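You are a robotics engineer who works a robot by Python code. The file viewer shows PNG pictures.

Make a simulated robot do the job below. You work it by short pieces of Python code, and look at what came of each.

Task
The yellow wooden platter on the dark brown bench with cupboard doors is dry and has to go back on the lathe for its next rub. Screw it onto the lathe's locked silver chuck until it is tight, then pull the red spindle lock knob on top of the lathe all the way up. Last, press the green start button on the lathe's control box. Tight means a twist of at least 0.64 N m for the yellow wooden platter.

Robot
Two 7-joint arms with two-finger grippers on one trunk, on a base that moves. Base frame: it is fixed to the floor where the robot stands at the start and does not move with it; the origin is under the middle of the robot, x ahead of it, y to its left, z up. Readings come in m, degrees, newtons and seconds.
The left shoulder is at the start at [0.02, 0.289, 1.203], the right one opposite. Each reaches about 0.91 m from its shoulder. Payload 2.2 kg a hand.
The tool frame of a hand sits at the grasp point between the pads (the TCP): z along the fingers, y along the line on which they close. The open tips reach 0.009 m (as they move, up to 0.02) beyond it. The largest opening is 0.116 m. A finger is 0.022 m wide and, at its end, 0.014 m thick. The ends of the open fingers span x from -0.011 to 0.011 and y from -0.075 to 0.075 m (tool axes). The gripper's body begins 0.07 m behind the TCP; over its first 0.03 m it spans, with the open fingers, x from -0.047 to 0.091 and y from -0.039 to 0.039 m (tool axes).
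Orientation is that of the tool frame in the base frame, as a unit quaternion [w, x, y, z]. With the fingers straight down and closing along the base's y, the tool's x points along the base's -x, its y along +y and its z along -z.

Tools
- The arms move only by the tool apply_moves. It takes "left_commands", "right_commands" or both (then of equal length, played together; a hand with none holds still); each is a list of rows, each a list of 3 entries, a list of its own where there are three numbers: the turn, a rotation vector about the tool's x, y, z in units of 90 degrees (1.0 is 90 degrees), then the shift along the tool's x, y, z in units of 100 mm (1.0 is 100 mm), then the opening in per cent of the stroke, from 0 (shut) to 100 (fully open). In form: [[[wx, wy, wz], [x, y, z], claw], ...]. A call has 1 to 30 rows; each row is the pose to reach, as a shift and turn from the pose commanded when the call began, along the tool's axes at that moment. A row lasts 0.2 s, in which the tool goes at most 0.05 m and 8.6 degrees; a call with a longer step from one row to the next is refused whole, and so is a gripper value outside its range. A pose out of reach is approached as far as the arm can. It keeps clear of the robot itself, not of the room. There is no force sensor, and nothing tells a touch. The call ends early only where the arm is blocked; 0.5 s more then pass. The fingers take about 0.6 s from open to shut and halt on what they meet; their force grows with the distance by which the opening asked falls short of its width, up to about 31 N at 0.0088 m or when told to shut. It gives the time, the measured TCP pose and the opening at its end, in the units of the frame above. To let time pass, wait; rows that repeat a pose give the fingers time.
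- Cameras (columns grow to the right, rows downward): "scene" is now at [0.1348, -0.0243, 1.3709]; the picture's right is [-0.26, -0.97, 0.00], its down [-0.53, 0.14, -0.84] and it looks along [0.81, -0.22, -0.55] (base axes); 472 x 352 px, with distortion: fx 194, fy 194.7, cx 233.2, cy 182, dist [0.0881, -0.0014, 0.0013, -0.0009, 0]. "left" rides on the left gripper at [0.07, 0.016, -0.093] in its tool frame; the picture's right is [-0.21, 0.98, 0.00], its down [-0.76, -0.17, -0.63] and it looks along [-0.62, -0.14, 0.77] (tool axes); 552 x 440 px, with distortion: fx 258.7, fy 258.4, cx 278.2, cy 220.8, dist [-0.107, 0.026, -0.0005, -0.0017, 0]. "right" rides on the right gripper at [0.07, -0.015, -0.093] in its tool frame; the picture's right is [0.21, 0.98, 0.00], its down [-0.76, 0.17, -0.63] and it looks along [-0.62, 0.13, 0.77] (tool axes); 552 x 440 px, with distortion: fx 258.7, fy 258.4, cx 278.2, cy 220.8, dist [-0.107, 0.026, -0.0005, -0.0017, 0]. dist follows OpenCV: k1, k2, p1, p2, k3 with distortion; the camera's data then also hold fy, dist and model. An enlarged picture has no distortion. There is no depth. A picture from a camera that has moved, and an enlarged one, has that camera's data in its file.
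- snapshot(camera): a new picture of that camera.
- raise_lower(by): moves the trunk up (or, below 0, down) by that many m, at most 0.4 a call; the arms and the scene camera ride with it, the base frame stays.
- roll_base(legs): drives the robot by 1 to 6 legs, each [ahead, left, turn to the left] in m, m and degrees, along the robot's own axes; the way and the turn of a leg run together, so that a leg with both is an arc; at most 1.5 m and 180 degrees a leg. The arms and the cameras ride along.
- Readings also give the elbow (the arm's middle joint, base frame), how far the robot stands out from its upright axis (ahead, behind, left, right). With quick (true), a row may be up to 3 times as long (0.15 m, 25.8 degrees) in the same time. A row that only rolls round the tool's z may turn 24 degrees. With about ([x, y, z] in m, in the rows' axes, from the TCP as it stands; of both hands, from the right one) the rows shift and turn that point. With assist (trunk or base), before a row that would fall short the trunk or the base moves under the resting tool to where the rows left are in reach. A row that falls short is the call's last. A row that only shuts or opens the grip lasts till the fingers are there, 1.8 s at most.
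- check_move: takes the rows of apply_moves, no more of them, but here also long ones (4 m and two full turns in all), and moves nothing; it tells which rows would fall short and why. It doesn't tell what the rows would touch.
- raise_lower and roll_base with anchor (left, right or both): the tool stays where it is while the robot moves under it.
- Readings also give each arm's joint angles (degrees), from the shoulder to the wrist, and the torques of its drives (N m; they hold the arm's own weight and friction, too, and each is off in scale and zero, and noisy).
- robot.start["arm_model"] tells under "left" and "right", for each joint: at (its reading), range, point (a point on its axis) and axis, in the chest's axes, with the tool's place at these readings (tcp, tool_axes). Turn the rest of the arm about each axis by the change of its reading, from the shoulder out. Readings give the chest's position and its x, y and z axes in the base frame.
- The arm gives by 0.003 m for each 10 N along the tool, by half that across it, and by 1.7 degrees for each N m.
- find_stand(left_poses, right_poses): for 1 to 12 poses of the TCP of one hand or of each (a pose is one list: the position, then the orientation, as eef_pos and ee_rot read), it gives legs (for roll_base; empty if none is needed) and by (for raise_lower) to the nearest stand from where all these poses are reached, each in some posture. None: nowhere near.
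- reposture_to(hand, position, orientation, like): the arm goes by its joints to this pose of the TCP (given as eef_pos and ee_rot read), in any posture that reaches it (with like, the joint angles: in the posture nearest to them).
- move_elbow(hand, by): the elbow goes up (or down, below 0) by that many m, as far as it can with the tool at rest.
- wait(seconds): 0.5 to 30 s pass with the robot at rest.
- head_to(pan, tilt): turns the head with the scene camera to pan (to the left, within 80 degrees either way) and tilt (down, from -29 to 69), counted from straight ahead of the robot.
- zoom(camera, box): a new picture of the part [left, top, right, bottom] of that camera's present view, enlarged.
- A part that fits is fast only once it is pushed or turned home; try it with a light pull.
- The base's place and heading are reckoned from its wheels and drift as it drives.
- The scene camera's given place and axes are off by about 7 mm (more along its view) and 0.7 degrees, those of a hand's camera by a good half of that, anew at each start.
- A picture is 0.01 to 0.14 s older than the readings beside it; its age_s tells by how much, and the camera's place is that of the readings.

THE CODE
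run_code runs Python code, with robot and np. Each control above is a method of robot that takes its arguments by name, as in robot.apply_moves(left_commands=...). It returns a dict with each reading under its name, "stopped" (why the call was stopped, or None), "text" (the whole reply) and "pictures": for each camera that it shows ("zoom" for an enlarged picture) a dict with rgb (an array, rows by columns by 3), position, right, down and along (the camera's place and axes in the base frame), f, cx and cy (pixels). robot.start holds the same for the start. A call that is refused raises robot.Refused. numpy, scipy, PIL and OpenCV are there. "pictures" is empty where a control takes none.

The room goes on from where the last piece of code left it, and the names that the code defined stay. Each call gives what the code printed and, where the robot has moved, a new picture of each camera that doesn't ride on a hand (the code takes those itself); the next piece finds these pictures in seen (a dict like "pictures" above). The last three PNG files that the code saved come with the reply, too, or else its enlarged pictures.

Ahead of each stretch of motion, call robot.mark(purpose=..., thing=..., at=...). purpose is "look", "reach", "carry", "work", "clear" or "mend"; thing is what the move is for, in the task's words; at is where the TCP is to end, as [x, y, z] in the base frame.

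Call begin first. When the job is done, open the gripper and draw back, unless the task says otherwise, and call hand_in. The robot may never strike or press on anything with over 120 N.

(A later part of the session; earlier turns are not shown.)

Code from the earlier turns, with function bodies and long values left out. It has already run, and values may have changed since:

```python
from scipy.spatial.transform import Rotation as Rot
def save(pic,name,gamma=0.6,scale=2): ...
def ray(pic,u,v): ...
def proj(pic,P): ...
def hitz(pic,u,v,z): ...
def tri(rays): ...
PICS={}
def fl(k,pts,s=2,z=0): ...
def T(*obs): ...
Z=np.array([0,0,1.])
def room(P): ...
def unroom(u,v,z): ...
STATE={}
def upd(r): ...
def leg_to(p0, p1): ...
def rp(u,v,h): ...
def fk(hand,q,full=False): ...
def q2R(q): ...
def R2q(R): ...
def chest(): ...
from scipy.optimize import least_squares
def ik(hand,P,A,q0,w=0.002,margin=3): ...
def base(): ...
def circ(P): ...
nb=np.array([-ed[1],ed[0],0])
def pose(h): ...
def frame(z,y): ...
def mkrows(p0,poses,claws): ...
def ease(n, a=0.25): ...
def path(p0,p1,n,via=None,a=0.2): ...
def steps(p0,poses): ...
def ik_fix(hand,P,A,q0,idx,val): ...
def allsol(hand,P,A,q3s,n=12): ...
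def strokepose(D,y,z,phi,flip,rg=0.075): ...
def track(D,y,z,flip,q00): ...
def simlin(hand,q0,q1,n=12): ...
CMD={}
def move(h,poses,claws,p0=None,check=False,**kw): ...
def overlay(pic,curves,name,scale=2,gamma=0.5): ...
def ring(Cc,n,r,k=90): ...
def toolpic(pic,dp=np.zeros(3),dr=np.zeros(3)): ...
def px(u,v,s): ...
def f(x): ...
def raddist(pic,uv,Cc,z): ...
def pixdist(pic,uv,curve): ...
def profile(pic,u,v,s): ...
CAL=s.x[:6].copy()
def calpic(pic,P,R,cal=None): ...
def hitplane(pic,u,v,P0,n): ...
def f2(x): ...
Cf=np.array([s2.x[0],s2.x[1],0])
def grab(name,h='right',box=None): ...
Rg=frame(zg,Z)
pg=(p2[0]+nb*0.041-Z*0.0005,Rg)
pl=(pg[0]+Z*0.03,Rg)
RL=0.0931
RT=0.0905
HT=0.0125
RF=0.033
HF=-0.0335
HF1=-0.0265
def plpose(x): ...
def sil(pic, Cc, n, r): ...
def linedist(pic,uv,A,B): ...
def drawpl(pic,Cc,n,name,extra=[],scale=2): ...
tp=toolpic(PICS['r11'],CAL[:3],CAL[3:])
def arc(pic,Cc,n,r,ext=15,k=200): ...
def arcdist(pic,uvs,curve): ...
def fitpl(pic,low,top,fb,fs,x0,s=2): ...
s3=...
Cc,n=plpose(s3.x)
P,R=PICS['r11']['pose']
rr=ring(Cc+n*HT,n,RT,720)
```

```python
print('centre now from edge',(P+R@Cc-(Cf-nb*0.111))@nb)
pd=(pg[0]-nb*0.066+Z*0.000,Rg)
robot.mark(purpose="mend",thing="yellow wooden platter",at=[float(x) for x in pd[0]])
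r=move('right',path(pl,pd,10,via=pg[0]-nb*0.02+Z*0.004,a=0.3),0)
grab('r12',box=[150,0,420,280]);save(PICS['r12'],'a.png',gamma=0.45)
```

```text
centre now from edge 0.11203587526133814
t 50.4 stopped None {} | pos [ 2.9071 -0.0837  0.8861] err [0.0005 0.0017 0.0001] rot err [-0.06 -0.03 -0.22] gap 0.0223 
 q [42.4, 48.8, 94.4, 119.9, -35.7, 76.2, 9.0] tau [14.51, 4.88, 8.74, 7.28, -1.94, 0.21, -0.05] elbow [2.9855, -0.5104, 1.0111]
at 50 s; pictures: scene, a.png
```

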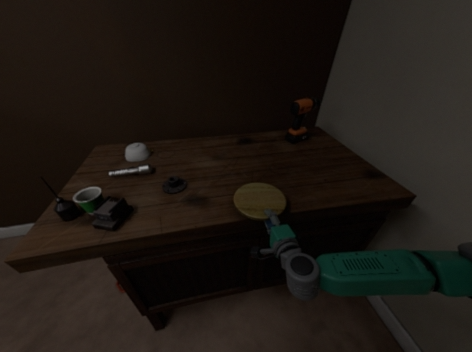

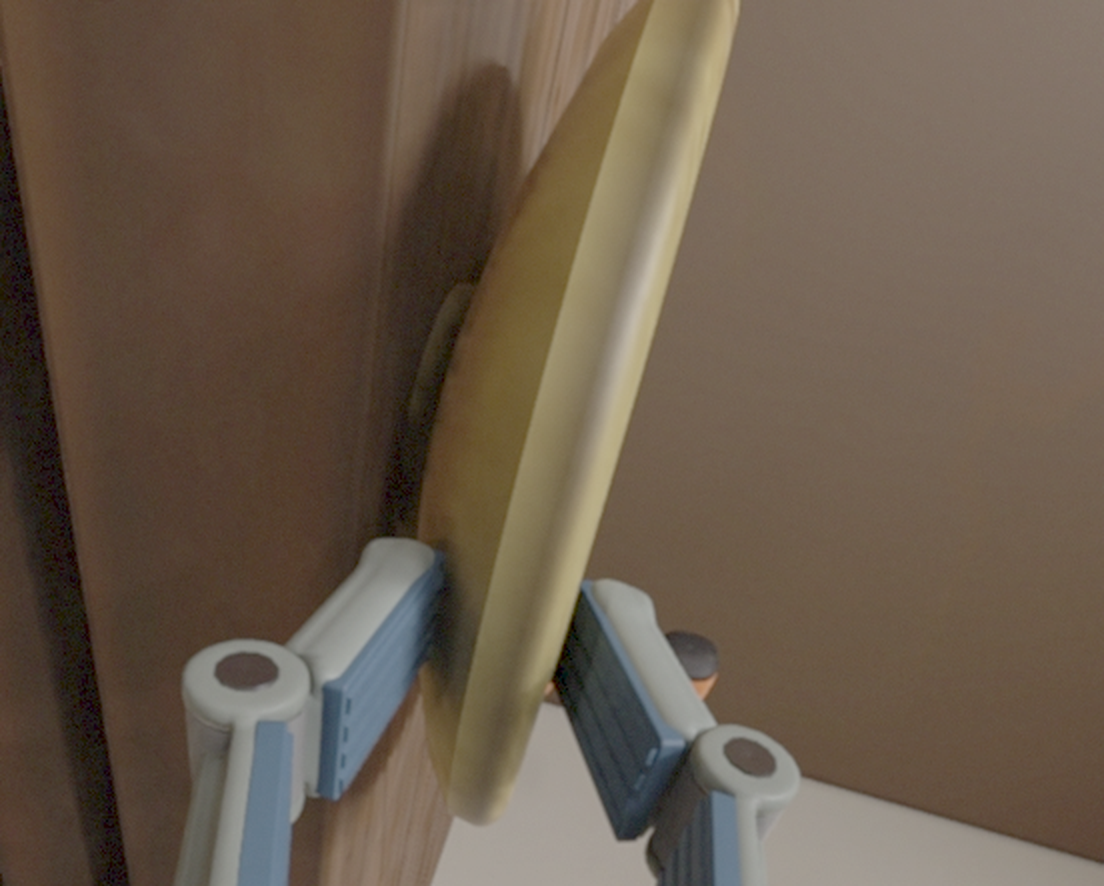

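```python
tp=toolpic(PICS['r12'],CAL[:3],CAL[3:])
s3=fitpl(tp,[(654,2),(600,150),(558,310),(520,470),(487,600),(462,730),(447,805)],[(737,20),(700,160),(657,340),(613,500),(575,620),(525,750)],[(440,310),(412,400)],[(466,283)],[0.002,0.014,0.097,0,-0.17])
print(s3.x,s3.fun.round(1));Cc,n=plpose(s3.x);drawpl(tp,Cc,n,'a.png')
P,R=PICS['r12']['pose'];print('world n',R@n,'centre',P+R@Cc,'from edge',(P+R@Cc-(Cf-nb*0.111))@nb)
W=calpic(PICS['r12'],P,R)
for uv in [(398,10),(380,270),(358,520)]: print('edge',(hitz(W,*px(*uv,2),0.848)-(Cf-nb*0.111))@nb)
```

```text
[ 0.0022  0.013   0.0916  0.0112 -0.1932] [-0.4  2.   0.2 -1.5 -0.2 -0.6  2.1  1.5  0.8 -1.3 -1.8 -1.   2.  -1.3
 -1.9 -0.5]
world n [-0.0189 -0.0059  0.9998] centre [ 2.9589 -0.0071  0.883 ] from edge 0.046426341848255684
edge -0.004245438025046128
edge -0.0028473095079352144
edge -0.00387129021566832
at 50 s; pictures: a.png
```

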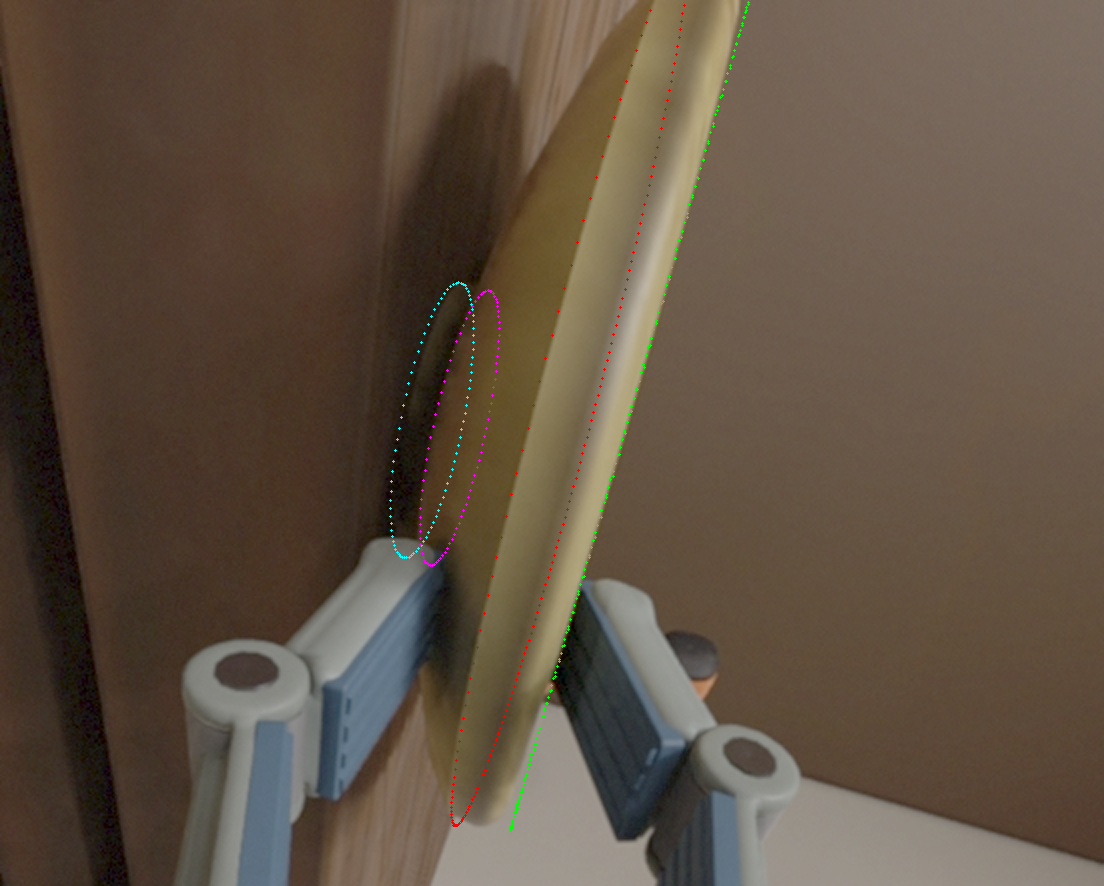

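```python
P12,R12=P,R;C12=P+R@Cc
CMD['right']=(P12,R12)
pit=np.radians(-11);zg=nb*np.cos(pit)-Z*np.sin(pit);Rg2=frame(zg,Z)
A0=P12+R12@np.array([0,0,0.02]);A1=C12-nb*0.0595-Z*0.0035
print(A0,A1,(C12-A0)@nb)
tips=path((A0,R12),(A1,Rg2),6,a=0.3)
ps=[(a-R_@np.array([0,0,0.02]),R_) for a,R_ in tips];print(steps(CMD['right'],ps))
robot.mark(purpose="mend",thing="yellow wooden platter",at=[float(x) for x in ps[-1][0]])
r=move('right',[CMD['right']]+ps,[40]*7)
grab('r13',box=[150,0,420,280]);save(PICS['r13'],'a.png',gamma=0.45)
```

```text
[ 2.9185 -0.0677  0.8826] [ 2.9246 -0.0557  0.8795] 0.0727582911023784
(np.float64(0.003604152528562894), np.float64(4.361814330385628))
t 52.6 stopped None {} | pos [ 2.914  -0.0714  0.875 ] err [ 0.0007  0.0004 -0.0007] rot err [ 0.19 -0.16  0.16] gap 0.0441 
 q [38.8, 43.1, 91.5, 104.4, -63.8, 78.7, 24.3] tau [13.87, 3.82, 7.99, 5.97, -1.22, 0.46, -0.09] elbow [2.9634, -0.4939, 0.9793]
at 53 s; pictures: scene, a.png
```

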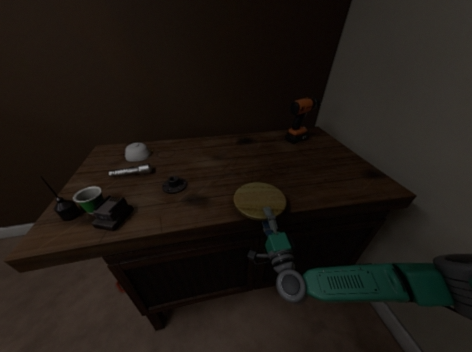

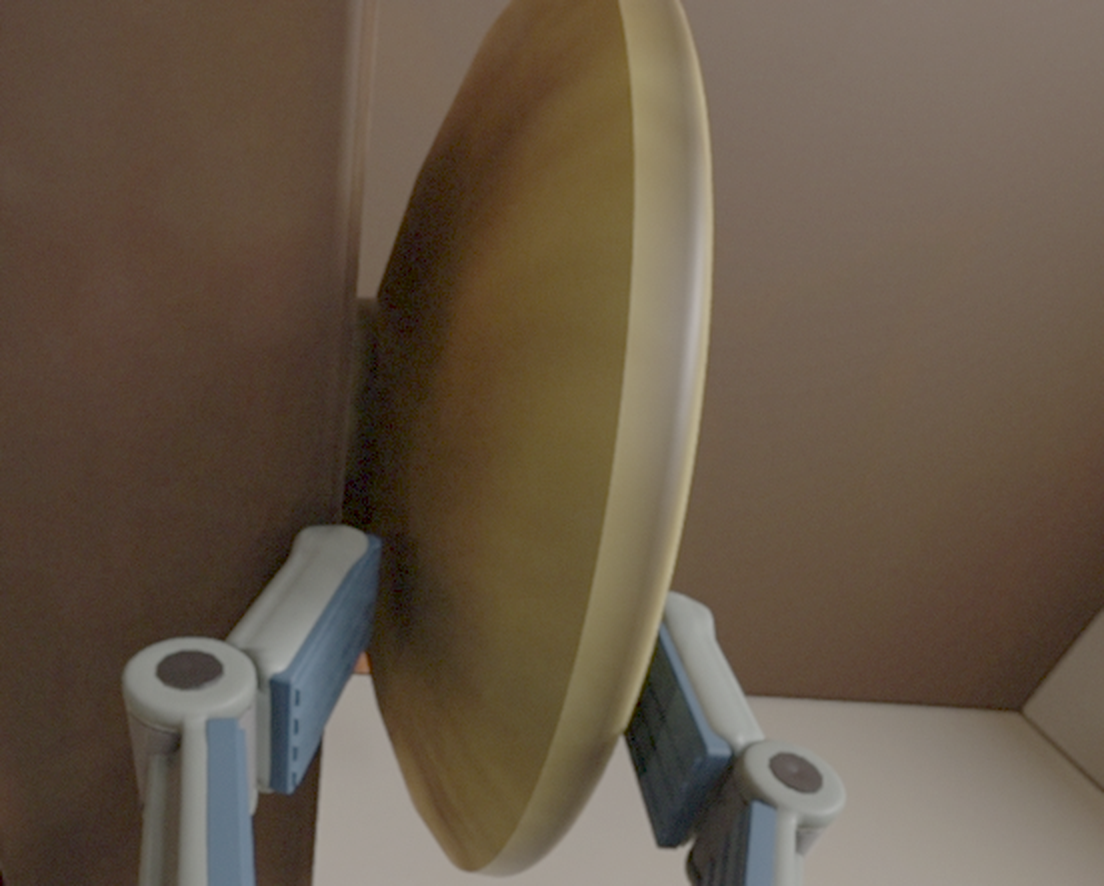

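```python
tp=toolpic(PICS['r13'],CAL[:3],CAL[3:])
s3=fitpl(tp,[(620,2),(634,150),(630,300),(616,450),(592,600),(553,750),(495,860)],[(685,20),(711,180),(706,350),(686,510),(650,660),(580,810)],[],[(368,298)],[0.002,-0.012,0.08,0,0.19])
print(s3.x,s3.fun.round(1));Cc,n=plpose(s3.x)
P,R=PICS['r13']['pose'];print('world n',R@n,'centre',P+R@Cc,'top rel tip axis',(Cc+n*HT-np.array([0,0,0.02]))@n)
pg2=CMD['right']
r=move('right',[pg2],0)
grab('r14',box=[150,0,420,280])
pl2=(pg2[0]+Z*0.03,pg2[1])
robot.mark(purpose="carry",thing="yellow wooden platter",at=[0.60,-0.28,1.01])
r=move('right',path(pg2,pl2,5,a=0.35),0)
grab('r15',box=[150,0,420,280]);save(PICS['r14'],'a.png',gamma=0.45);save(PICS['r15'],'b.png',gamma=0.45)
```

```text
[-0.0013 -0.0081  0.0837  0.0073  0.1924] [-0.4 -0.1  0.1 -0.1 -0.4 -0.3 -0.6 -0.3  0.5  0.7  0.4  0.4  1.3  0. ]
world n [-0.0097 -0.0007  1.    ] centre [ 2.9632 -0.0036  0.8834] top rel tip axis 0.016558311803455978
t 53.6 stopped None {} | pos [ 2.9136 -0.0712  0.8751] err [ 0.0003  0.0006 -0.0006] rot err [-0.    0.07  0.19] gap 0.0307 
 q [38.8, 43.2, 91.5, 104.7, -63.5, 78.6, 24.2] tau [14.4, 5.36, 8.13, 5.75, -1.27, 0.75, -0.1] elbow [2.9683, -0.4922, 0.9769]
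t 55.5 stopped None {} | pos [ 2.9131 -0.0718  0.9044] err [-0.0002 -0.     -0.0013] rot err [ 0.34 -0.21  0.16] gap 0.0307 
 q [39.5, 44.9, 93.2, 109.4, -61.9, 78.5, 20.6] tau [17.46, 4.0, 10.83, 7.67, -2.87, 0.98, -0.12] elbow [2.9747, -0.4984, 0.9898]
at 56 s; pictures: scene, a.png, b.png
```

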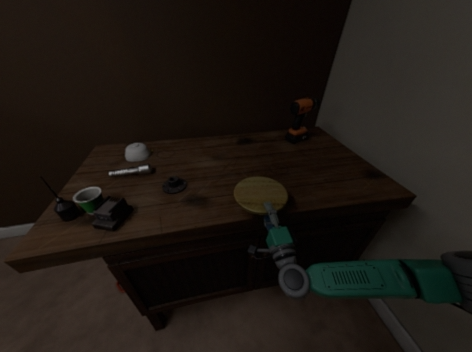

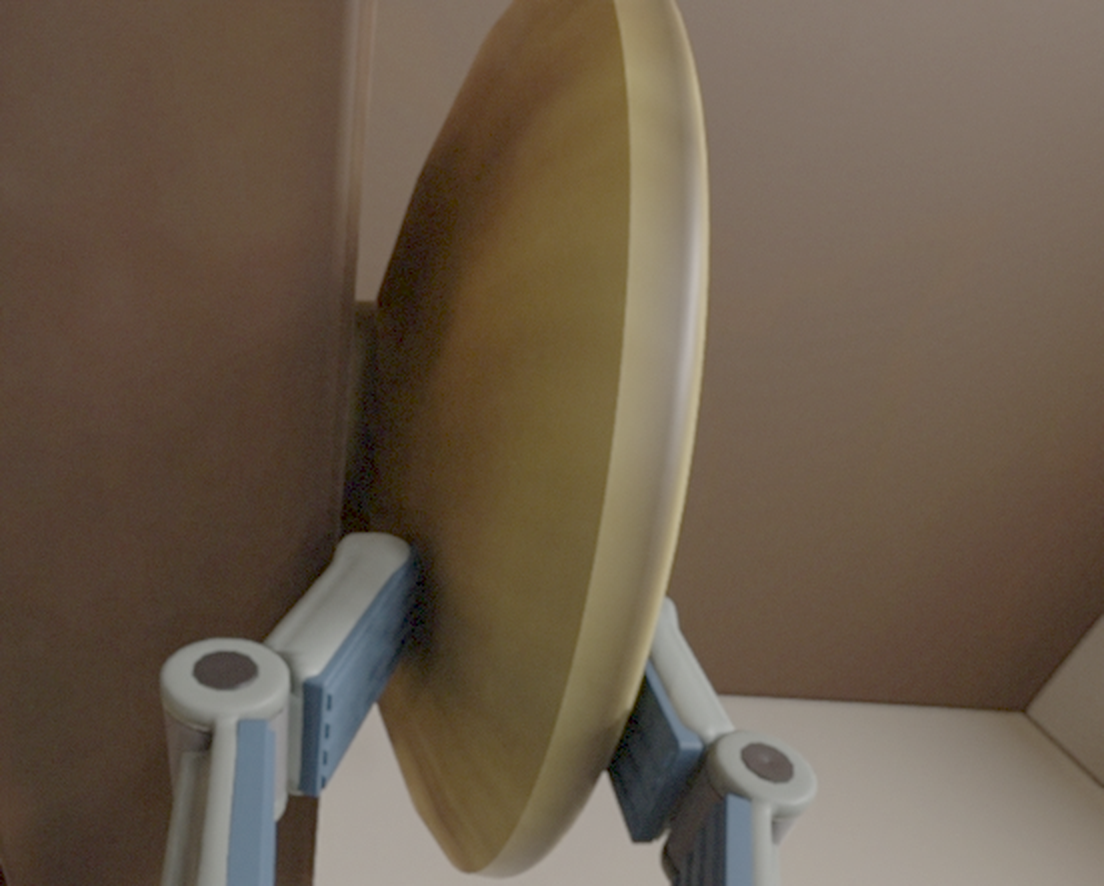

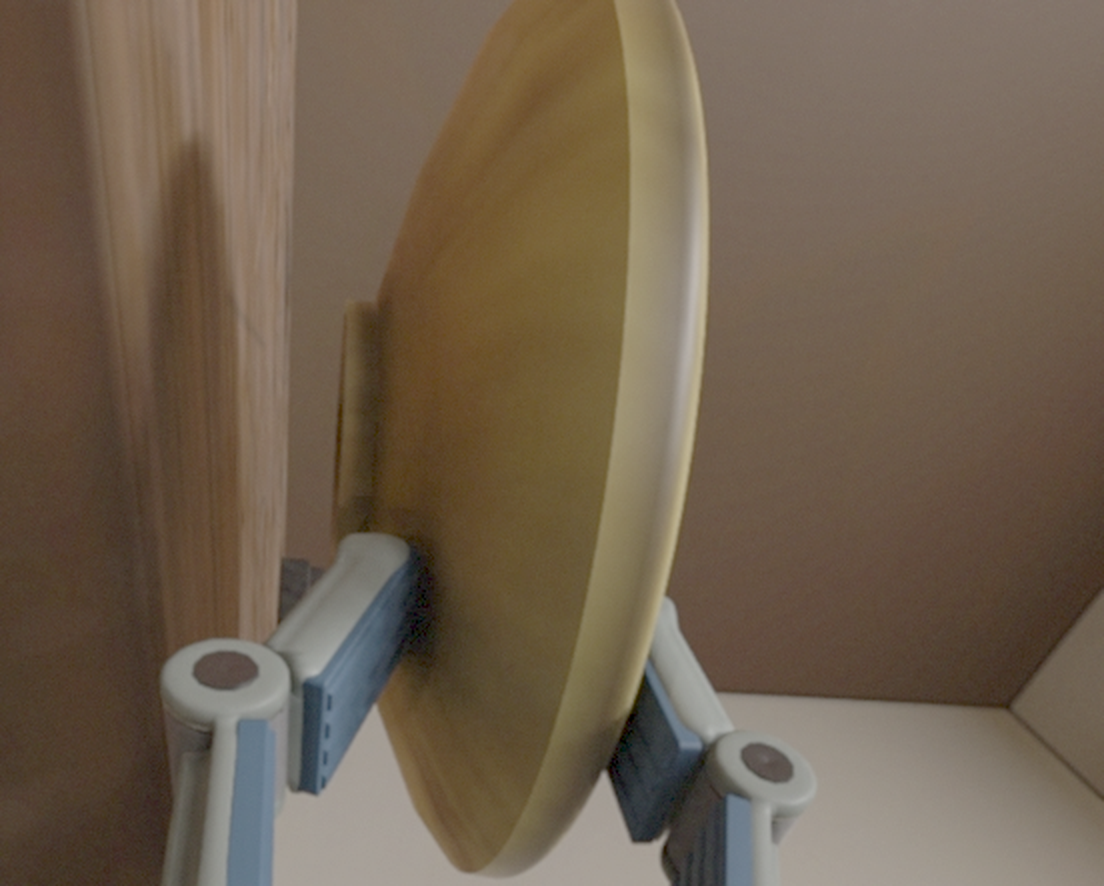

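```python
tp=toolpic(PICS['r15'],CAL[:3],CAL[3:])
s3=fitpl(tp,[(615,2),(630,150),(626,300),(612,450),(589,600),(551,750),(495,860)],[(682,20),(706,180),(702,350),(682,510),(647,660),(578,810)],[],[(362,301)],[0.002,-0.012,0.08,0,0.19])
print(s3.x,s3.fun.round(1));Ct,nt=plpose(s3.x)
c,C=chest()
Rz=lambda a:Rot.from_euler('z',a,degrees=True).as_matrix()
P0,R0=CMD['right']
Rc=Rz(60)@R0;cen=c+C@np.array([0.48,-0.03,0.04])
cs=path((P0+R0@Ct,R0),(cen,Rc),14,via=P0+R0@Ct+Z*0.14-nb*0.04,a=0.3)
ps=[(a-R_@Ct,R_) for a,R_ in cs];print(steps(CMD['right'],ps))
move('right',ps,0,check=True)
q=np.array(STATE['right_joint angles'])
for P,R in ps[1::3]+[ps[-1]]:
    q,ep,er=ik('right',C.T@(P-c),C.T@R,q);print(np.round(q),round(ep,4),round(er,2),fk('right',q,True)[2][3])
P,e=T(('r0',446,340,1.7),('l0',310,314,1.7),('z0_box',362,65,1));print('wood handle',room(P),e)
P,e=T(('r0',476,319,1.7),('z0_box',372,147,1));print('T lever',room(P),e)
P,e=T(('r0',494,302,1.7),('l0',326,252,1.7),('z0_box',316,115,1));print('speed knob',room(P),e)
P,e=T(('s_right',345,215,2),('s0',900,160,2),('s4',882,157,2));print('lamp',room(P),e)
```

```text
[-0.0021 -0.0072  0.0847  0.0136  0.1805] [-0.1 -0.2  0.  -0.  -0.5 -0.3 -0.7 -0.7  0.7  0.7  0.5  0.5  1.6  0.2]
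(np.float64(0.04224862772272212), np.float64(5.449826989619382))
every row is in reach
[ 41.  49.  93. 113. -61.  74.  21.] 0.0 0.0 [ 0.1908 -0.5436 -0.1949]
[ 47.  62.  93. 126. -61.  59.  25.] 0.0 0.0 [ 0.1642 -0.5948 -0.1341]
[ 56.  69.  97. 135. -56.  41.  29.] 0.0 0.0 [ 0.1483 -0.6189 -0.0847]
[ 72.  67.  97. 140. -39.  27.  25.] 0.0 0.0 [ 0.1804 -0.6119 -0.0481]
[ 84.  61.  94. 139. -27.  23.  22.] 0.0 0.0 [ 0.22   -0.592  -0.0174]
[ 84.  61.  94. 139. -27.  23.  22.] 0.0 0.0 [ 0.22   -0.592  -0.0174]
wood handle [0.5488 0.2679 1.0908] [0.002961977686994958, 0.002211346070852097, 0.0029037525394710008]
T lever [0.542  0.2923 0.9845] [0.028710812474579576, 0.0287108124745796]
speed knob [0.4578 0.2741 1.0865] [0.00288948285953426, 0.002130642944117906, 0.003145932267668641]
lamp [ 0.5386 -0.149   1.3255] [0.00516190017359495, 0.005094923771705807, 0.001668037227151372]
at 56 s; pictures: scene
```

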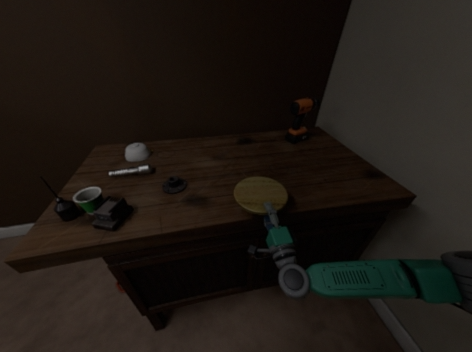

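```python
r=move('right',ps,0)
grab('r16',box=[150,0,420,280])
print(r['stands out'],base())
way=[base(),rp(1.52,1.13,12),rp(1.0,1.62,0),rp(0.05,1.72,0)]
legs=[leg_to(a,b) for a,b in zip(way,way[1:])];print(legs)
robot.head_to(pan=-40,tilt=30)
r=upd(robot.roll_base(legs=legs));print(r['text']);CMD['right']=None
grab('r17',box=[150,0,420,280]);grab('s6','scene');grab('l6','left')
save(PICS['r17'],'a.png',gamma=0.45);save(PICS['s6'],'b.png');save(PICS['l6'],'c.png',scale=1.7)
```

```text
t 58.7 stopped None {} | pos [ 2.7382 -0.0744  1.23  ] err [-0.0012 -0.0001 -0.0007] rot err [ 0.16 -0.84  0.34] gap 0.0307 
 q [84.0, 61.3, 94.3, 139.8, -26.9, 23.0, 20.8] tau [17.2, 0.25, 13.08, 1.6, -1.07, 1.2, -0.17] elbow [3.0407, -0.5186, 1.185]
[0.492, 0.3, 0.408, 0.661] (2.426, -0.3938, 58.2)
[[-0.3632068677223491, 0.7349512632271314, -78.6], [-0.4667851161893665, 0.5426618113872618, -12.0], [-0.9500000000000001, 0.10000000000000003, 0.0]]
t: 72.9
left_eef_pos: [1.3248, 1.255, 1.4847]
left_ee_rot: [0.0, 0.231, 0.973, 0.0]
left_finger_gap: 0.1143
left_joint angles: [159.3, 9.4, 43.4, 55.9, -22.6, -112.9, 30.7]
left_joint torques: [19.56, 2.59, 1.8, -7.84, -0.23, -0.05, -0.02]
left_elbow: [1.1496, 1.5049, 1.5352]
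right_eef_pos: [1.1955, 1.0045, 1.2294]
right_ee_rot: [0.386, 0.317, 0.551, 0.668]
right_finger_gap: 0.0307
right_joint angles: [83.5, 61.2, 94.7, 139.9, -27.2, 23.4, 21.4]
right_joint torques: [17.22, 0.22, 12.91, 1.29, -1.18, 1.02, -0.11]
right_elbow: [0.7833, 0.6606, 1.1824]
trunk travel left (down, up): [-0.348, 0.142]
robot x, y, heading: [0.853, 1.2886, -26.9]
stands out: [0.492, 0.307, 0.407, 0.662]
chest position: [0.854, 1.2869, 1.2051]
chest axes: [[0.8922, -0.4515, -0.004], [0.4516, 0.8922, 0.0015], [0.0029, -0.0031, 1.0]]
head pan, tilt: [-39.9, 30.0]
cut short: leg 1
at 73 s; pictures: scene, a.png, b.png, c.png
```

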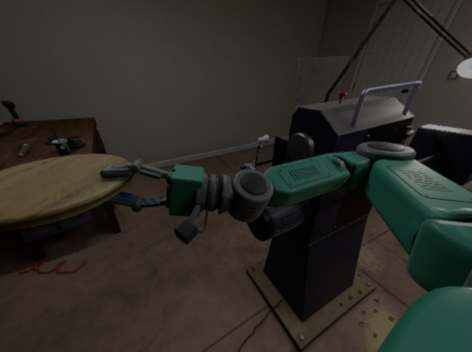

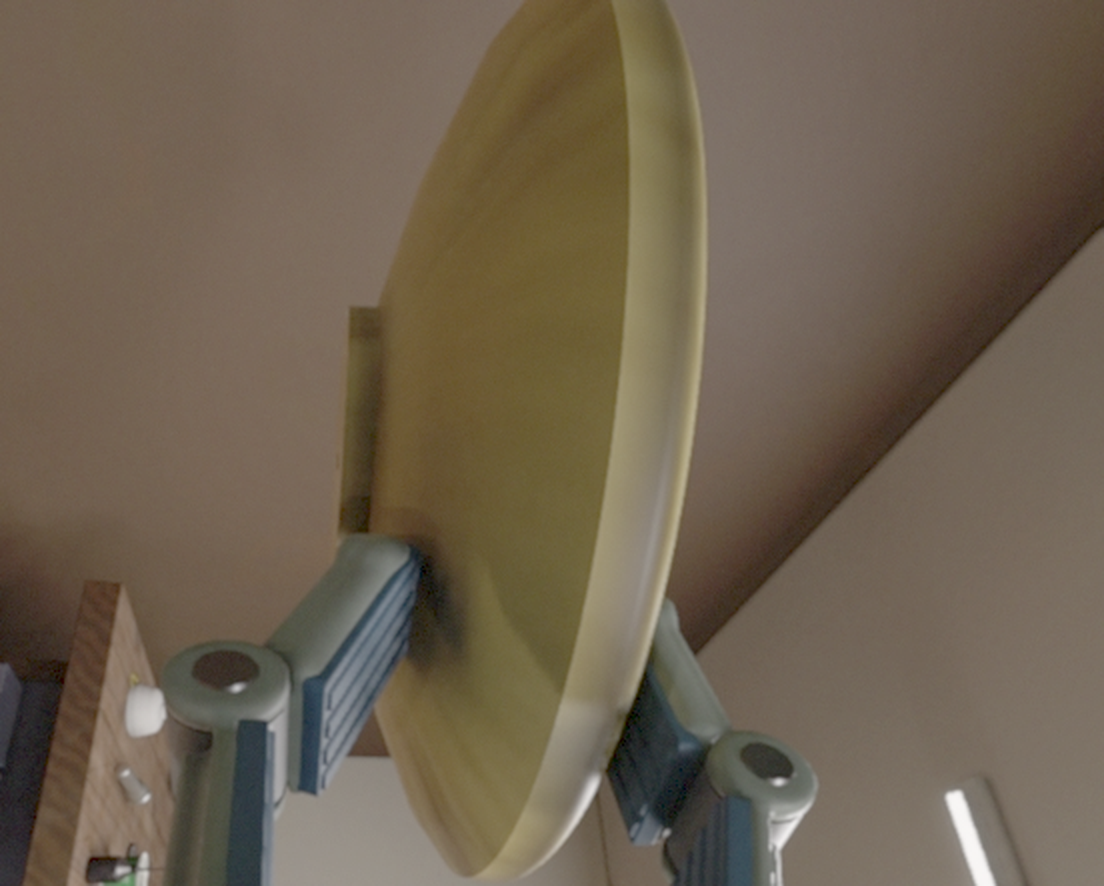

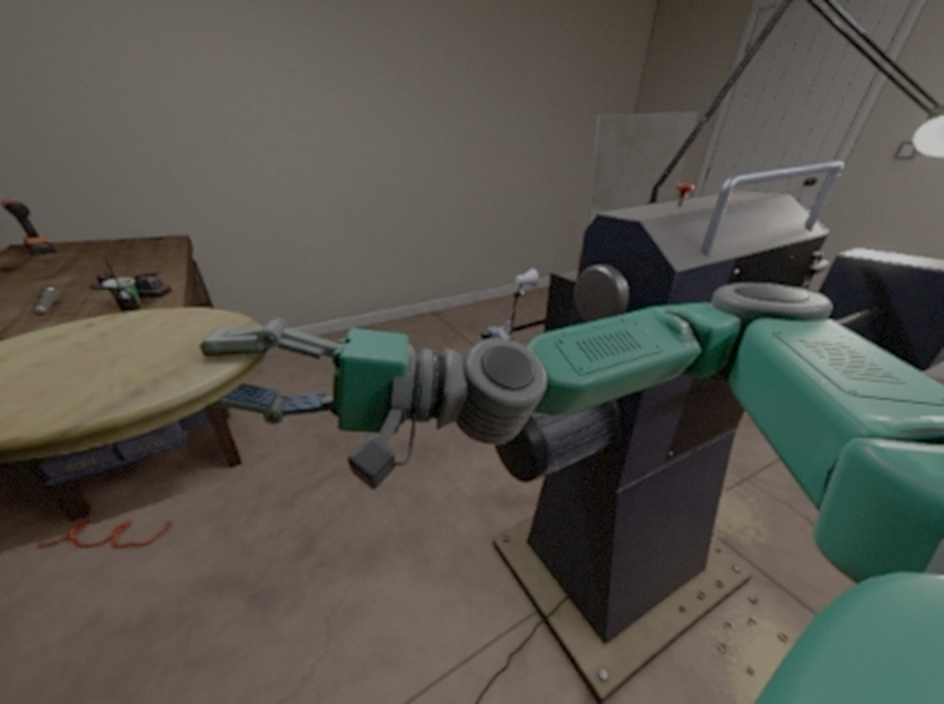

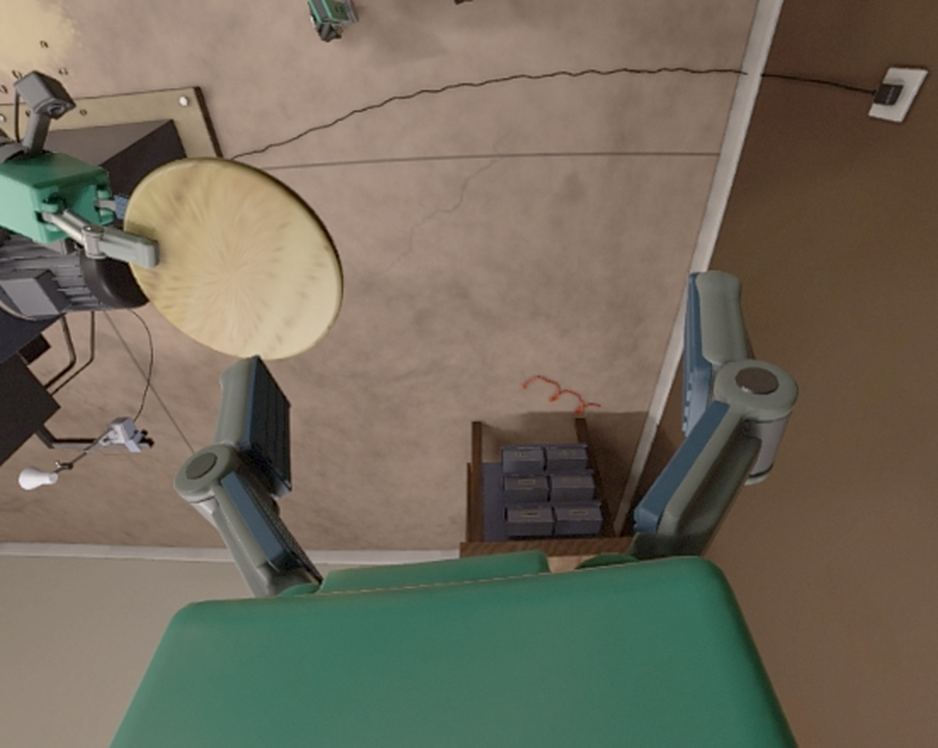

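```python
pts={'FL':(602,697),'BL':(494,543),'FR':(751,574)}
now={k:hitz(PICS['s6'],u/2,v/2,0.02) for k,(u,v) in pts.items()}
for k in now: print(k,room(now[k]))
print('l6 FL',room(hitz(PICS['l6'],196/1.7,87/1.7,0.02)))
print('orig FL',room(hitz(PICS['s0'],222/2,664/2,0.02)),room(hitz(PICS['l0'],593/1.7,171/1.7,0.02)),'FR',room(hitz(PICS['r0'],466/1.7,97/1.7,0.02)),room(hitz(PICS['l0'],387/1.7,84/1.7,0.02)),'BR',room(hitz(PICS['r0'],361/1.7,213/1.7,0.02)))
for uv in [(757,5),(718,153),(645,430)]: print('wall',room(hitz(PICS['l6'],uv[0]/1.7,uv[1]/1.7,0)))
for uv in [(300,337),(540,290)]: print('far wall',room(hitz(PICS['s6'],uv[0]/2,uv[1]/2,0)))
b=base();print(room([b[0],b[1],0]),b[2]+32.4)
```

```text
FL [0.3733 0.8875 0.02  ]
BL [0.8913 0.8561 0.02  ]
FR [0.3152 0.171  0.02  ]
l6 FL [0.3744 0.9066 0.02  ]
orig FL [0.4261 0.8657 0.02  ] [0.4111 0.8731 0.02  ] FR [0.399  0.1491 0.02  ] [0.3986 0.1562 0.02  ] BR [0.9389 0.137  0.02  ]
wall [0.3631 2.6184 0.    ]
wall [0.7741 2.5778 0.    ]
wall [2.1256 2.4841 0.    ]
far wall [3.1861 0.9973 0.    ]
far wall [ 2.9311 -1.3387  0.    ]
[0.0297 1.5451 0.    ] 5.5
at 73 s; pictures: none, as the robot has not moved
```

```python
def rp2(u,v,h):
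    a=np.radians(-3.4);d=np.array([u-0.418,v-0.869]);d=np.array([[np.cos(a),-np.sin(a)],[np.sin(a),np.cos(a)]])@d+[0.374,0.895]
    return rp(d[0],d[1],h-3.4)
way=[base(),rp2(-0.20,1.30,-1),rp2(-0.20,0.35,-1)]
legs=[leg_to(a,b) for a,b in zip(way,way[1:])];print(legs,way)
robot.head_to(pan=-15,tilt=28)
r=upd(robot.roll_base(legs=legs));print(r['text']);CMD['right']=None
grab('s7','scene');grab('l7','left');grab('r18','right')
save(PICS['s7'],'a.png');save(PICS['l7'],'b.png',scale=1.7);save(PICS['r18'],'c.png',scale=1.7)
```

```text
[[-0.24915318541088793, -0.18101325068635382, -9.899999999999999], [0.01657978611541928, -0.9498553103985719, 0.0]] [(0.853, 1.2886, -26.9), (np.float64(0.5462229434280417), np.float64(1.2663466211286578), -36.8), (np.float64(-0.00948684780981307), np.float64(0.4958359930887974), -36.8)]
t: 81.1
left_eef_pos: [0.4566, 0.387, 1.4837]
left_ee_rot: [0.0, 0.299, 0.954, -0.001]
left_finger_gap: 0.1143
left_joint angles: [159.4, 9.7, 43.3, 56.2, -22.6, -112.9, 30.6]
left_joint torques: [19.18, 1.1, 2.28, -8.1, -0.13, -0.11, 0.04]
left_elbow: [0.3161, 0.6587, 1.5377]
right_eef_pos: [0.2926, 0.1568, 1.2299]
right_ee_rot: [0.431, 0.354, 0.529, 0.639]
right_finger_gap: 0.0307
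right_joint angles: [83.6, 60.9, 94.5, 139.8, -27.0, 23.5, 21.2]
right_joint torques: [16.52, 1.05, 13.13, 1.69, -1.19, 1.03, -0.1]
right_elbow: [-0.163, -0.1296, 1.1876]
trunk travel left (down, up): [-0.348, 0.142]
robot x, y, heading: [-0.0082, 0.4853, -34.8]
stands out: [0.492, 0.312, 0.41, 0.66]
chest position: [-0.0066, 0.4817, 1.2046]
chest axes: [[0.8208, -0.5712, -0.004], [0.5712, 0.8208, 0.001], [0.0027, -0.0031, 1.0]]
head pan, tilt: [-15.1, 28.0]
at 81 s; pictures: scene, a.png, b.png, c.png
```

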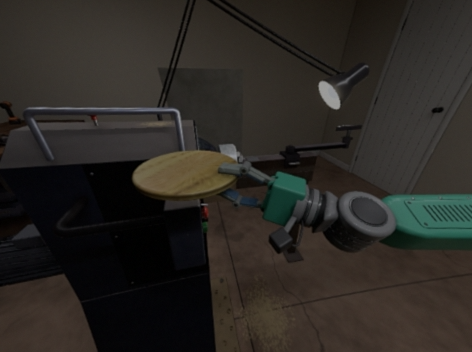

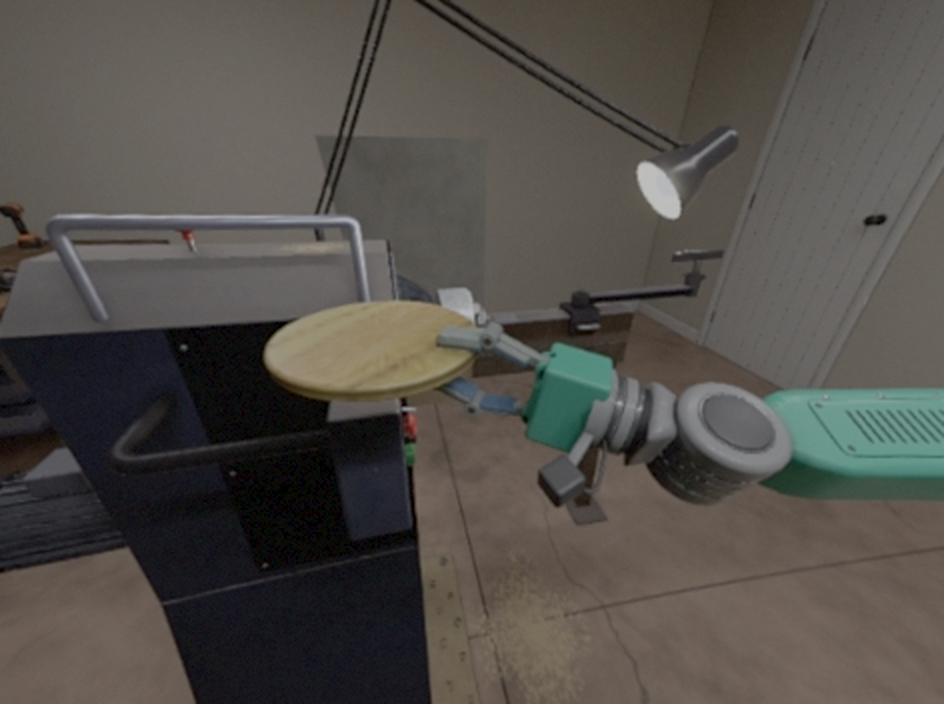

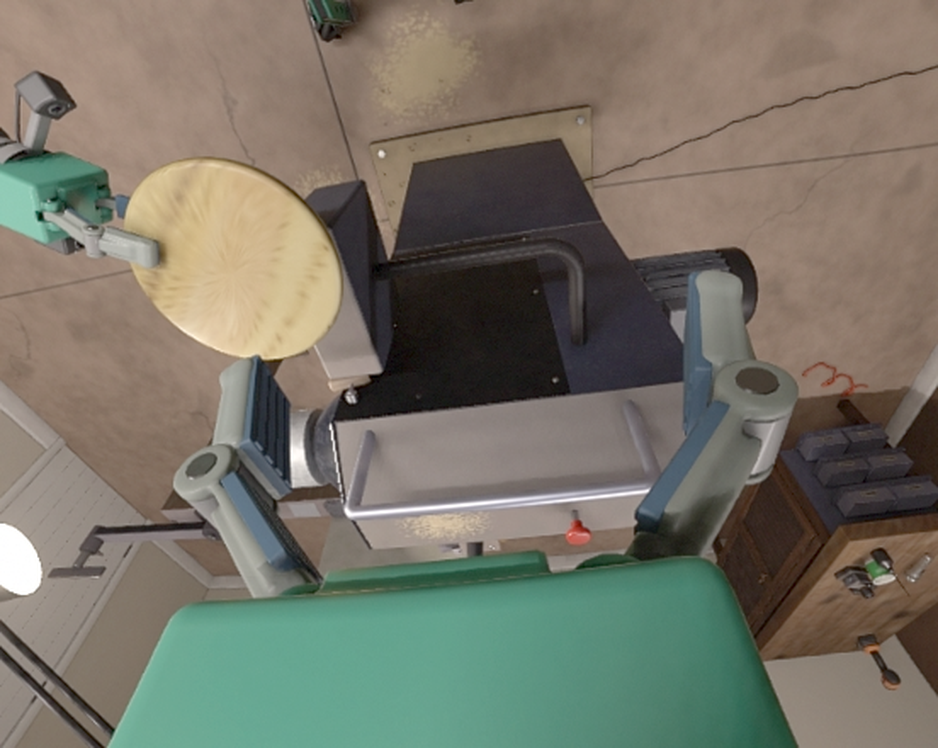

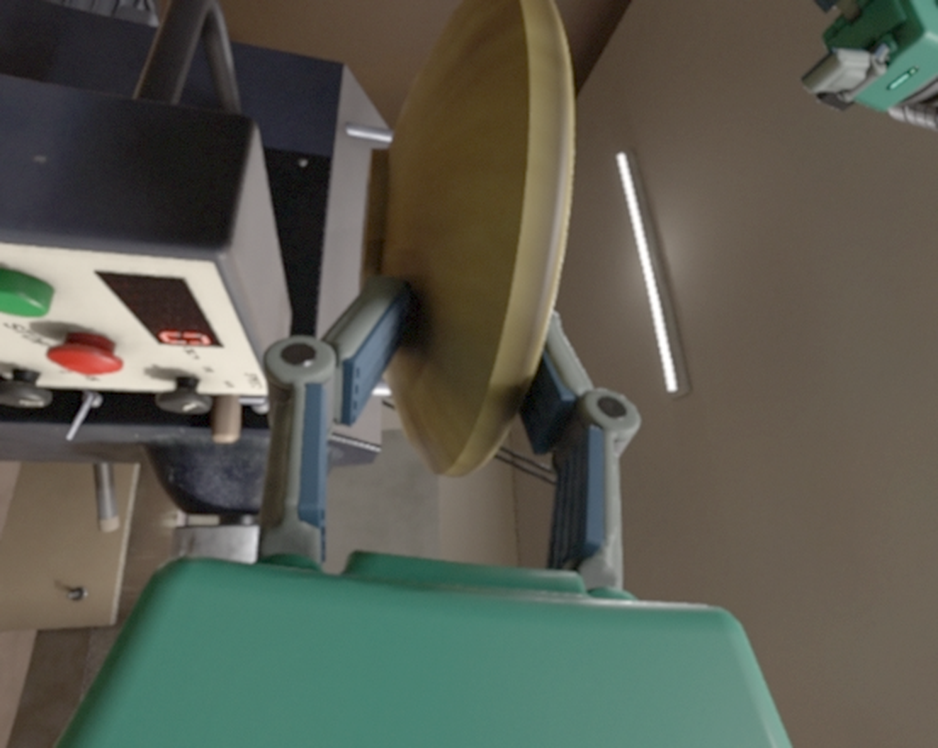

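```python
PICS['r18c']=calpic(PICS['r18'],*PICS['r18']['pose'])
new={}
new['knob'],e=T(('s7',193,249,2),('l7',574,512,1.7));print(e)
new['hR'],e=T(('s7',354,224,2),('l7',352,511,1.7));print(e)
new['hRfoot'],e=T(('s7',365,303,2),('l7',369,433,1.7));print(e)
new['hLfoot'],e=T(('s7',100,318,2),('l7',627,403,1.7),('r18c',349,131,1.7));print(e)
new['screwTL'],e=T(('s7',184,348,2),('l7',555,380,1.7),('r18c',302,162,1.7));print(e)
new['FL']=hitz(PICS['l7'],590/1.7,108/1.7,0.02);new['FR']=hitz(PICS['l7'],370/1.7,144/1.7,0.02)
new['lamp'],e=T(('s7',660,190,2),('l7',12,560,1.7));print(e)
old={}
old['knob']=np.array([0.9221,0.1153,1.2291]);old['hR']=np.array([0.6652,-0.0297,1.2918])
old['hLfoot'],e=T(('s0',168,254,2),('l0',587,451,1.7),('r0',597,508,1.7));print(e)
old['screwTL'],e=T(('s0',217,294,2),('l0',534,403,1.7),('r0',573,461,1.7));print(e)
old['FL']=unroom(0.418,0.869,0.02);old['FR']=unroom(0.399,0.152,0.02);old['lamp']=unroom(0.5386,-0.149,1.3255)
for k in old: print(k,room(old[k]),room(new[k]))
ks=['hR','hLfoot','screwTL','FL','FR','knob']
Ao=np.array([old[k][:2] for k in ks]);An=np.array([new[k][:2] for k in ks])
H=(Ao-Ao.mean(0)).T@(An-An.mean(0));ang=np.arctan2(H[0,1]-H[1,0],H[0,0]+H[1,1]);print('rot',np.degrees(ang))
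Rm=Rz(np.degrees(ang));tm=np.r_[An.mean(0)-Rm[:2,:2]@Ao.mean(0),0]
o2n=lambda P:Rm@np.array(P)+tm
for k in old: print(k,(o2n(old[k])-new[k]).round(3))
TIP=o2n([0.617,-0.288,1.083]);c,C=chest();print('tip',TIP,'chest',C.T@(TIP-c))
d=new['FL']-new['FR'];print('lathe dir',np.degrees(np.arctan2(d[1],d[0])))
a_=hitz(PICS['l7'],338/1.7,422/1.7,1.155);b_=hitz(PICS['l7'],683/1.7,383/1.7,1.155);d=b_-a_;print('edge dir',np.degrees(np.arctan2(d[1],d[0])),a_,b_)
a_=hitz(PICS['s7'],5/2,336/2,1.155);b_=hitz(PICS['s7'],290/2,321/2,1.155);d=a_-b_;print('edge dir',np.degrees(np.arctan2(d[1],d[0])),a_,b_)
```

```text
[0.004031914245432644, 0.004031914245432574]
[0.0033823588377981458, 0.003382358837798502]
[0.0028062622014598587, 0.0028062622014595963]
[0.00828774435757269, 0.0025002550337098347, 0.006057011003322979]
[0.007834135091865124, 0.004900858146681021, 0.0046371846715071]
[0.0013369940421065468, 0.0013369940421063852]
[0.0030590707270583316, 0.0017906558464874324, 0.002564745066904893]
[0.0023141837986135894, 0.0011954267028047739, 0.0022669574547040093]
knob [0.7168 0.5914 1.2291] [0.646  0.5913 1.234 ]
hR [0.5776 0.3314 1.2918] [0.4919 0.3441 1.2902]
hLfoot [0.5891 0.6799 1.167 ] [0.5085 0.6783 1.1816]
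screwTL [0.5675 0.5906 1.1217] [0.4841 0.598  1.1368]
FL [0.418 0.869 0.02 ] [0.3763 0.8958 0.02  ]
FR [0.399 0.152 0.02 ] [0.3017 0.1845 0.02  ]
lamp [ 0.5386 -0.149   1.3255] [ 0.4666 -0.157   1.3197]
rot -4.1627332591406
knob [-0.002  0.002 -0.005]
hR [-0.006  0.002  0.002]
hLfoot [ 0.018  0.002 -0.015]
screwTL [ 0.011 -0.003 -0.015]
FL [-0.012  0.001 -0.   ]
FR [-0.01  -0.003 -0.   ]
lamp [-0.033  0.049  0.006]
tip [ 0.5271 -0.2254  1.083 ] chest [ 0.8424 -0.2757 -0.118 ]
lathe dir 51.616728659253965
edge dir 51.563372491899905 [ 0.5597 -0.0026  1.155 ] [0.8475 0.36   1.155 ]
edge dir 50.82779433430908 [0.857  0.3816 1.155 ] [0.6515 0.1293 1.155 ]
at 81 s; pictures: none, as the robot has not moved
```

```python
def plframe(n,r):
    n=np.array(n,float);n/=np.linalg.norm(n);r=np.array(r,float);r=r-n*(r@n);r/=np.linalg.norm(r);return np.c_[np.cross(n,r),n,r]
def toolpose(cen,phi,Uv,Vv,Ct,nt):
    a=np.radians(phi);F=plframe(-Vv,np.cos(a)*Uv-np.sin(a)*Z);Ft=plframe(nt,[0,0,1.]);R=F@Ft.T
    return cen-R@Ct,R
X_=np.array([1.,0,0]);Y_=np.array([0,1.,0])
UL=np.array([np.cos(np.radians(-38.6)),np.sin(np.radians(-38.6)),0]);VL=np.cross(Z,UL)
lampL=new['lamp']-TIP;lampL=np.array([lampL@UL,lampL@VL,lampL[2]]);print('lamp rel tip',lampL)
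def segd(p,a,b): t=np.clip((p-a)@(b-a)/((b-a)@(b-a)),0,1);return np.linalg.norm(p-a-t*(b-a))
for (D,y,z) in [(0.63,-0.23,-0.118),(0.66,-0.23,-0.118),(0.63,-0.23,-0.05),(0.60,-0.23,-0.118)]:
    tipc=np.array([D,y,z]);cen=tipc-Y_*0.025
    P,A=toolpose(cen,0,X_,Y_,Ct,nt);q00,e=ik_fix('right',P,A,[64,54,100,131,-18,75,89],2,95);print(D,y,z,np.round(q00),round(e,4))
    for sg in(-1,1):
        q=q00.copy()
        for phi in range(10,121,10):
            P,A=toolpose(cen,sg*phi,X_,Y_,Ct,nt);q,ep,er=ik('right',P,A,q,margin=2)
            if ep>1e-3 or er>0.3: break
            pts=fk('right',q,True)[2]
            if phi>=60: print('   ',sg*phi,np.round(q),'elbow',pts[3].round(2),'lamp',round(segd(tipc+lampL,pts[3],pts[5]),3))
```

```text
lamp rel tip [-0.0717 -0.2583  0.2367]
0.63 -0.23 -0.118 [ 66.  48.  95. 130. -21.  92.  90.] 0.0
    -60 [ 56.  27.  83.  73. -83. 107. 136.] elbow [ 0.29 -0.43 -0.19] lamp 0.411
    -70 [ 56.  19.  83.  55. -86. 113. 146.] elbow [ 0.31 -0.38 -0.2 ] lamp 0.421
    -80 [  50.    6.  109.   27. -107.  113.  164.] elbow [ 0.3  -0.3  -0.23] lamp 0.47
    60 [ 86.  35. 116. 101.  58. 108.  57.] elbow [ 0.33 -0.48 -0.  ] lamp 0.214
    70 [ 89.  30. 116.  89.  64. 112.  50.] elbow [ 0.34 -0.45  0.01] lamp 0.2
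    80 [ 95.  26. 110.  75.  73. 113.  45.] elbow [ 0.35 -0.42  0.04] lamp 0.19
    90 [101.  20. 100.  58.  83. 113.  36.] elbow [ 0.36 -0.39  0.07] lamp 0.193
    100 [107.   8.  80.  32.  99. 113.  21.] elbow [ 0.37 -0.31  0.1 ] lamp 0.226
0.66 -0.23 -0.118 [ 67.  47.  95. 125. -19.  88.  91.] 0.0
    -60 [ 57.  24.  83.  65. -81. 105. 141.] elbow [ 0.3  -0.41 -0.19] lamp 0.427
    -70 [ 56.  14.  84.  44. -83. 111. 153.] elbow [ 0.32 -0.35 -0.2 ] lamp 0.443
    60 [ 88.  33. 113.  94.  58. 104.  54.] elbow [ 0.34 -0.46  0.  ] lamp 0.226
    70 [ 91.  28. 114.  81.  64. 108.  47.] elbow [ 0.35 -0.44  0.02] lamp 0.213
    80 [ 94.  22. 113.  65.  67. 113.  38.] elbow [ 0.36 -0.4   0.04] lamp 0.21
    90 [100.  14. 104.  44.  76. 113.  28.] elbow [ 0.37 -0.35  0.07] lamp 0.22
0.63 -0.23 -0.05 [ 77.  48.  95. 133. -10.  94.  88.] 0.0
    -60 [ 64.  32.  79.  84. -79. 106. 130.] elbow [ 0.31 -0.45 -0.15] lamp 0.418
    -70 [ 63.  25.  80.  70. -83. 111. 138.] elbow [ 0.32 -0.42 -0.16] lamp 0.423
    -80 [ 59.  18.  90.  51. -93. 113. 149.] elbow [ 0.32 -0.37 -0.18] lamp 0.453
    60 [ 96.  34. 114.  95.  65. 110.  55.] elbow [ 0.33 -0.47  0.05] lamp 0.219
    70 [ 99.  29. 112.  83.  71. 113.  49.] elbow [ 0.34 -0.44  0.07] lamp 0.206
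    80 [105.  24. 103.  68.  81. 113.  42.] elbow [ 0.35 -0.41  0.1 ] lamp 0.2
    90 [111.  16.  89.  48.  93. 113.  31.] elbow [ 0.35 -0.36  0.13] lamp 0.211
0.6 -0.23 -0.118 [ 64.  49.  95. 135. -23.  95.  89.] 0.0
    -60 [ 55.  30.  82.  80. -86. 109. 132.] elbow [ 0.28 -0.44 -0.19] lamp 0.398
    -70 [ 53.  24.  86.  65. -92. 113. 141.] elbow [ 0.29 -0.41 -0.21] lamp 0.412
    -80 [  47.   14.  105.   45. -107.  113.  153.] elbow [ 0.29 -0.35 -0.24] lamp 0.452
    60 [ 84.  36. 119. 107.  59. 112.  59.] elbow [ 0.33 -0.48 -0.02] lamp 0.203
    70 [ 90.  34. 115.  96.  68. 113.  55.] elbow [ 0.34 -0.47  0.01] lamp 0.183
    80 [ 96.  30. 108.  83.  78. 113.  50.] elbow [ 0.34 -0.45  0.04] lamp 0.17
    90 [102.  25.  98.  68.  88. 113.  43.] elbow [ 0.35 -0.41  0.08] lamp 0.169
    100 [107.  17.  82.  50. 101. 113.  32.] elbow [ 0.36 -0.36  0.11] lamp 0.188
at 81 s; pictures: none, as the robot has not moved
```

```python
P,e=tri([ray(PICS['s1_chuck'],520/2,600/2),ray(PICS['r18c'],108/1.7,523/1.7)]) if False else (None,None)
o,d=ray(PICS['s1_chuck'],520/2,600/2);P,e=tri([(o2n(o),Rm@d),ray(PICS['r18c'],108/1.7,523/1.7)]);w_=P-TIP;print('rod end rel tip',w_@UL,w_@VL,w_[2],e)
c,C=chest();hd=np.radians(base()[2]);Xr=np.array([np.cos(hd),np.sin(hd),0]);Yr=np.cross(Z,Xr)
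P0,R0=pose('right');CMD['right']=(P0,R0)
cen=np.array([c[0],c[1],0])+Xr*0.62-Yr*0.335+Z*(1.083+0.09)
Pe,Re=toolpose(cen,-75,Xr,Yr,Ct,nt)
c0=P0+R0@Ct
cs=path((c0,R0),(cen,Re),20,via=c0+Xr*0.08-Yr*0.17+Z*0.03,a=0.3)
ps=[(a-R_@Ct,R_) for a,R_ in cs];print(steps(CMD['right'],ps))
move('right',ps,0,check=True)
q=np.array(STATE['right_joint angles']);Ft=plframe(nt,[0,0,1.])
for (P,R),(a,_) in zip(ps,cs):
    q,ep,er=ik('right',C.T@(P-c),C.T@R,q);pts=fk('right',q,True)[2]
    rim=ring(a,R@nt,0.095)-TIP;wr=c+C@pts[5]-TIP
    print(np.round(q),round(ep,4),round(er,2),'tors',round((R@Ft)[2,0],2),'rim maxv %.3f minz %.3f'%((rim@VL).max(),rim[:,2].min()),'wrist u,v,z %.2f %.2f %.2f'%(wr@UL,wr@VL,wr[2]))
```

```text
rod end rel tip 0.2621508032429937 0.12976799025451466 -0.2396008936817795 [0.010178216638642192, 0.010178216638642466]
(np.float64(0.022470323007233194), np.float64(5.822622890590441))
every row is in reach
[ 80.  61.  97. 138. -31.  22.  24.] 0.0 0.0 tors -0.01 rim maxv 0.315 minz 0.154 wrist u,v,z -0.52 -0.03 0.10
[ 73.  61. 103. 137. -38.  20.  29.] 0.0 0.0 tors 0.01 rim maxv 0.307 minz 0.151 wrist u,v,z -0.51 -0.04 0.09
[ 63.  61. 112. 135. -48.  16.  37.] 0.0 0.0 tors 0.03 rim maxv 0.294 minz 0.148 wrist u,v,z -0.50 -0.05 0.08
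[ 47.  58. 128. 133. -61.  10.  47.] 0.0 0.0 tors 0.06 rim maxv 0.278 minz 0.143 wrist u,v,z -0.49 -0.06 0.06
[ 50.  60. 122. 129. -94.  18.  82.] 0.0 0.01 tors 0.09 rim maxv 0.258 minz 0.136 wrist u,v,z -0.48 -0.07 0.04
[  51.   61.  117.  125. -106.   27.   95.] 0.0 0.0 tors 0.13 rim maxv 0.235 minz 0.127 wrist u,v,z -0.46 -0.08 0.02
[  51.   60.  115.  121. -112.   35.  103.] 0.0 0.0 tors 0.16 rim maxv 0.211 minz 0.118 wrist u,v,z -0.44 -0.08 -0.00
[  50.   59.  114.  116. -115.   43.  109.] 0.0 0.0 tors 0.19 rim maxv 0.186 minz 0.108 wrist u,v,z -0.43 -0.09 -0.03
[  49.   57.  114.  112. -117.   50.  113.] 0.0 0.0 tors 0.22 rim maxv 0.161 minz 0.098 wrist u,v,z -0.41 -0.09 -0.05
[  48.   54.  113.  107. -119.   57.  117.] 0.0 0.0 tors 0.24 rim maxv 0.135 minz 0.087 wrist u,v,z -0.40 -0.09 -0.07
[  47.   52.  114.  102. -119.   63.  121.] 0.0 0.0 tors 0.25 rim maxv 0.109 minz 0.076 wrist u,v,z -0.38 -0.08 -0.09
[  46.   49.  114.   97. -119.   68.  125.] 0.0 0.0 tors 0.27 rim maxv 0.083 minz 0.065 wrist u,v,z -0.37 -0.08 -0.11
[  45.   46.  115.   93. -119.   74.  128.] 0.0 0.0 tors 0.28 rim maxv 0.056 minz 0.053 wrist u,v,z -0.36 -0.07 -0.13
[  44.   42.  116.   88. -118.   79.  132.] 0.0 0.0 tors 0.28 rim maxv 0.029 minz 0.041 wrist u,v,z -0.34 -0.07 -0.14
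[  44.   39.  117.   83. -117.   83.  136.] 0.0 0.0 tors 0.28 rim maxv 0.003 minz 0.029 wrist u,v,z -0.33 -0.06 -0.16
[  44.   36.  118.   78. -115.   87.  140.] 0.0 0.0 tors 0.28 rim maxv -0.021 minz 0.019 wrist u,v,z -0.32 -0.05 -0.17
[  44.   34.  118.   75. -114.   90.  143.] 0.0 0.0 tors 0.27 rim maxv -0.041 minz 0.010 wrist u,v,z -0.31 -0.04 -0.18
[  44.   32.  119.   72. -113.   92.  146.] 0.0 0.0 tors 0.27 rim maxv -0.055 minz 0.003 wrist u,v,z -0.30 -0.04 -0.18
[  44.   30.  120.   70. -112.   93.  148.] 0.0 0.0 tors 0.26 rim maxv -0.063 minz -0.002 wrist u,v,z -0.30 -0.04 -0.19
[  44.   30.  120.   69. -111.   94.  149.] 0.0 0.0 tors 0.26 rim maxv -0.067 minz -0.005 wrist u,v,z -0.30 -0.03 -0.19
at 81 s; pictures: scene
```

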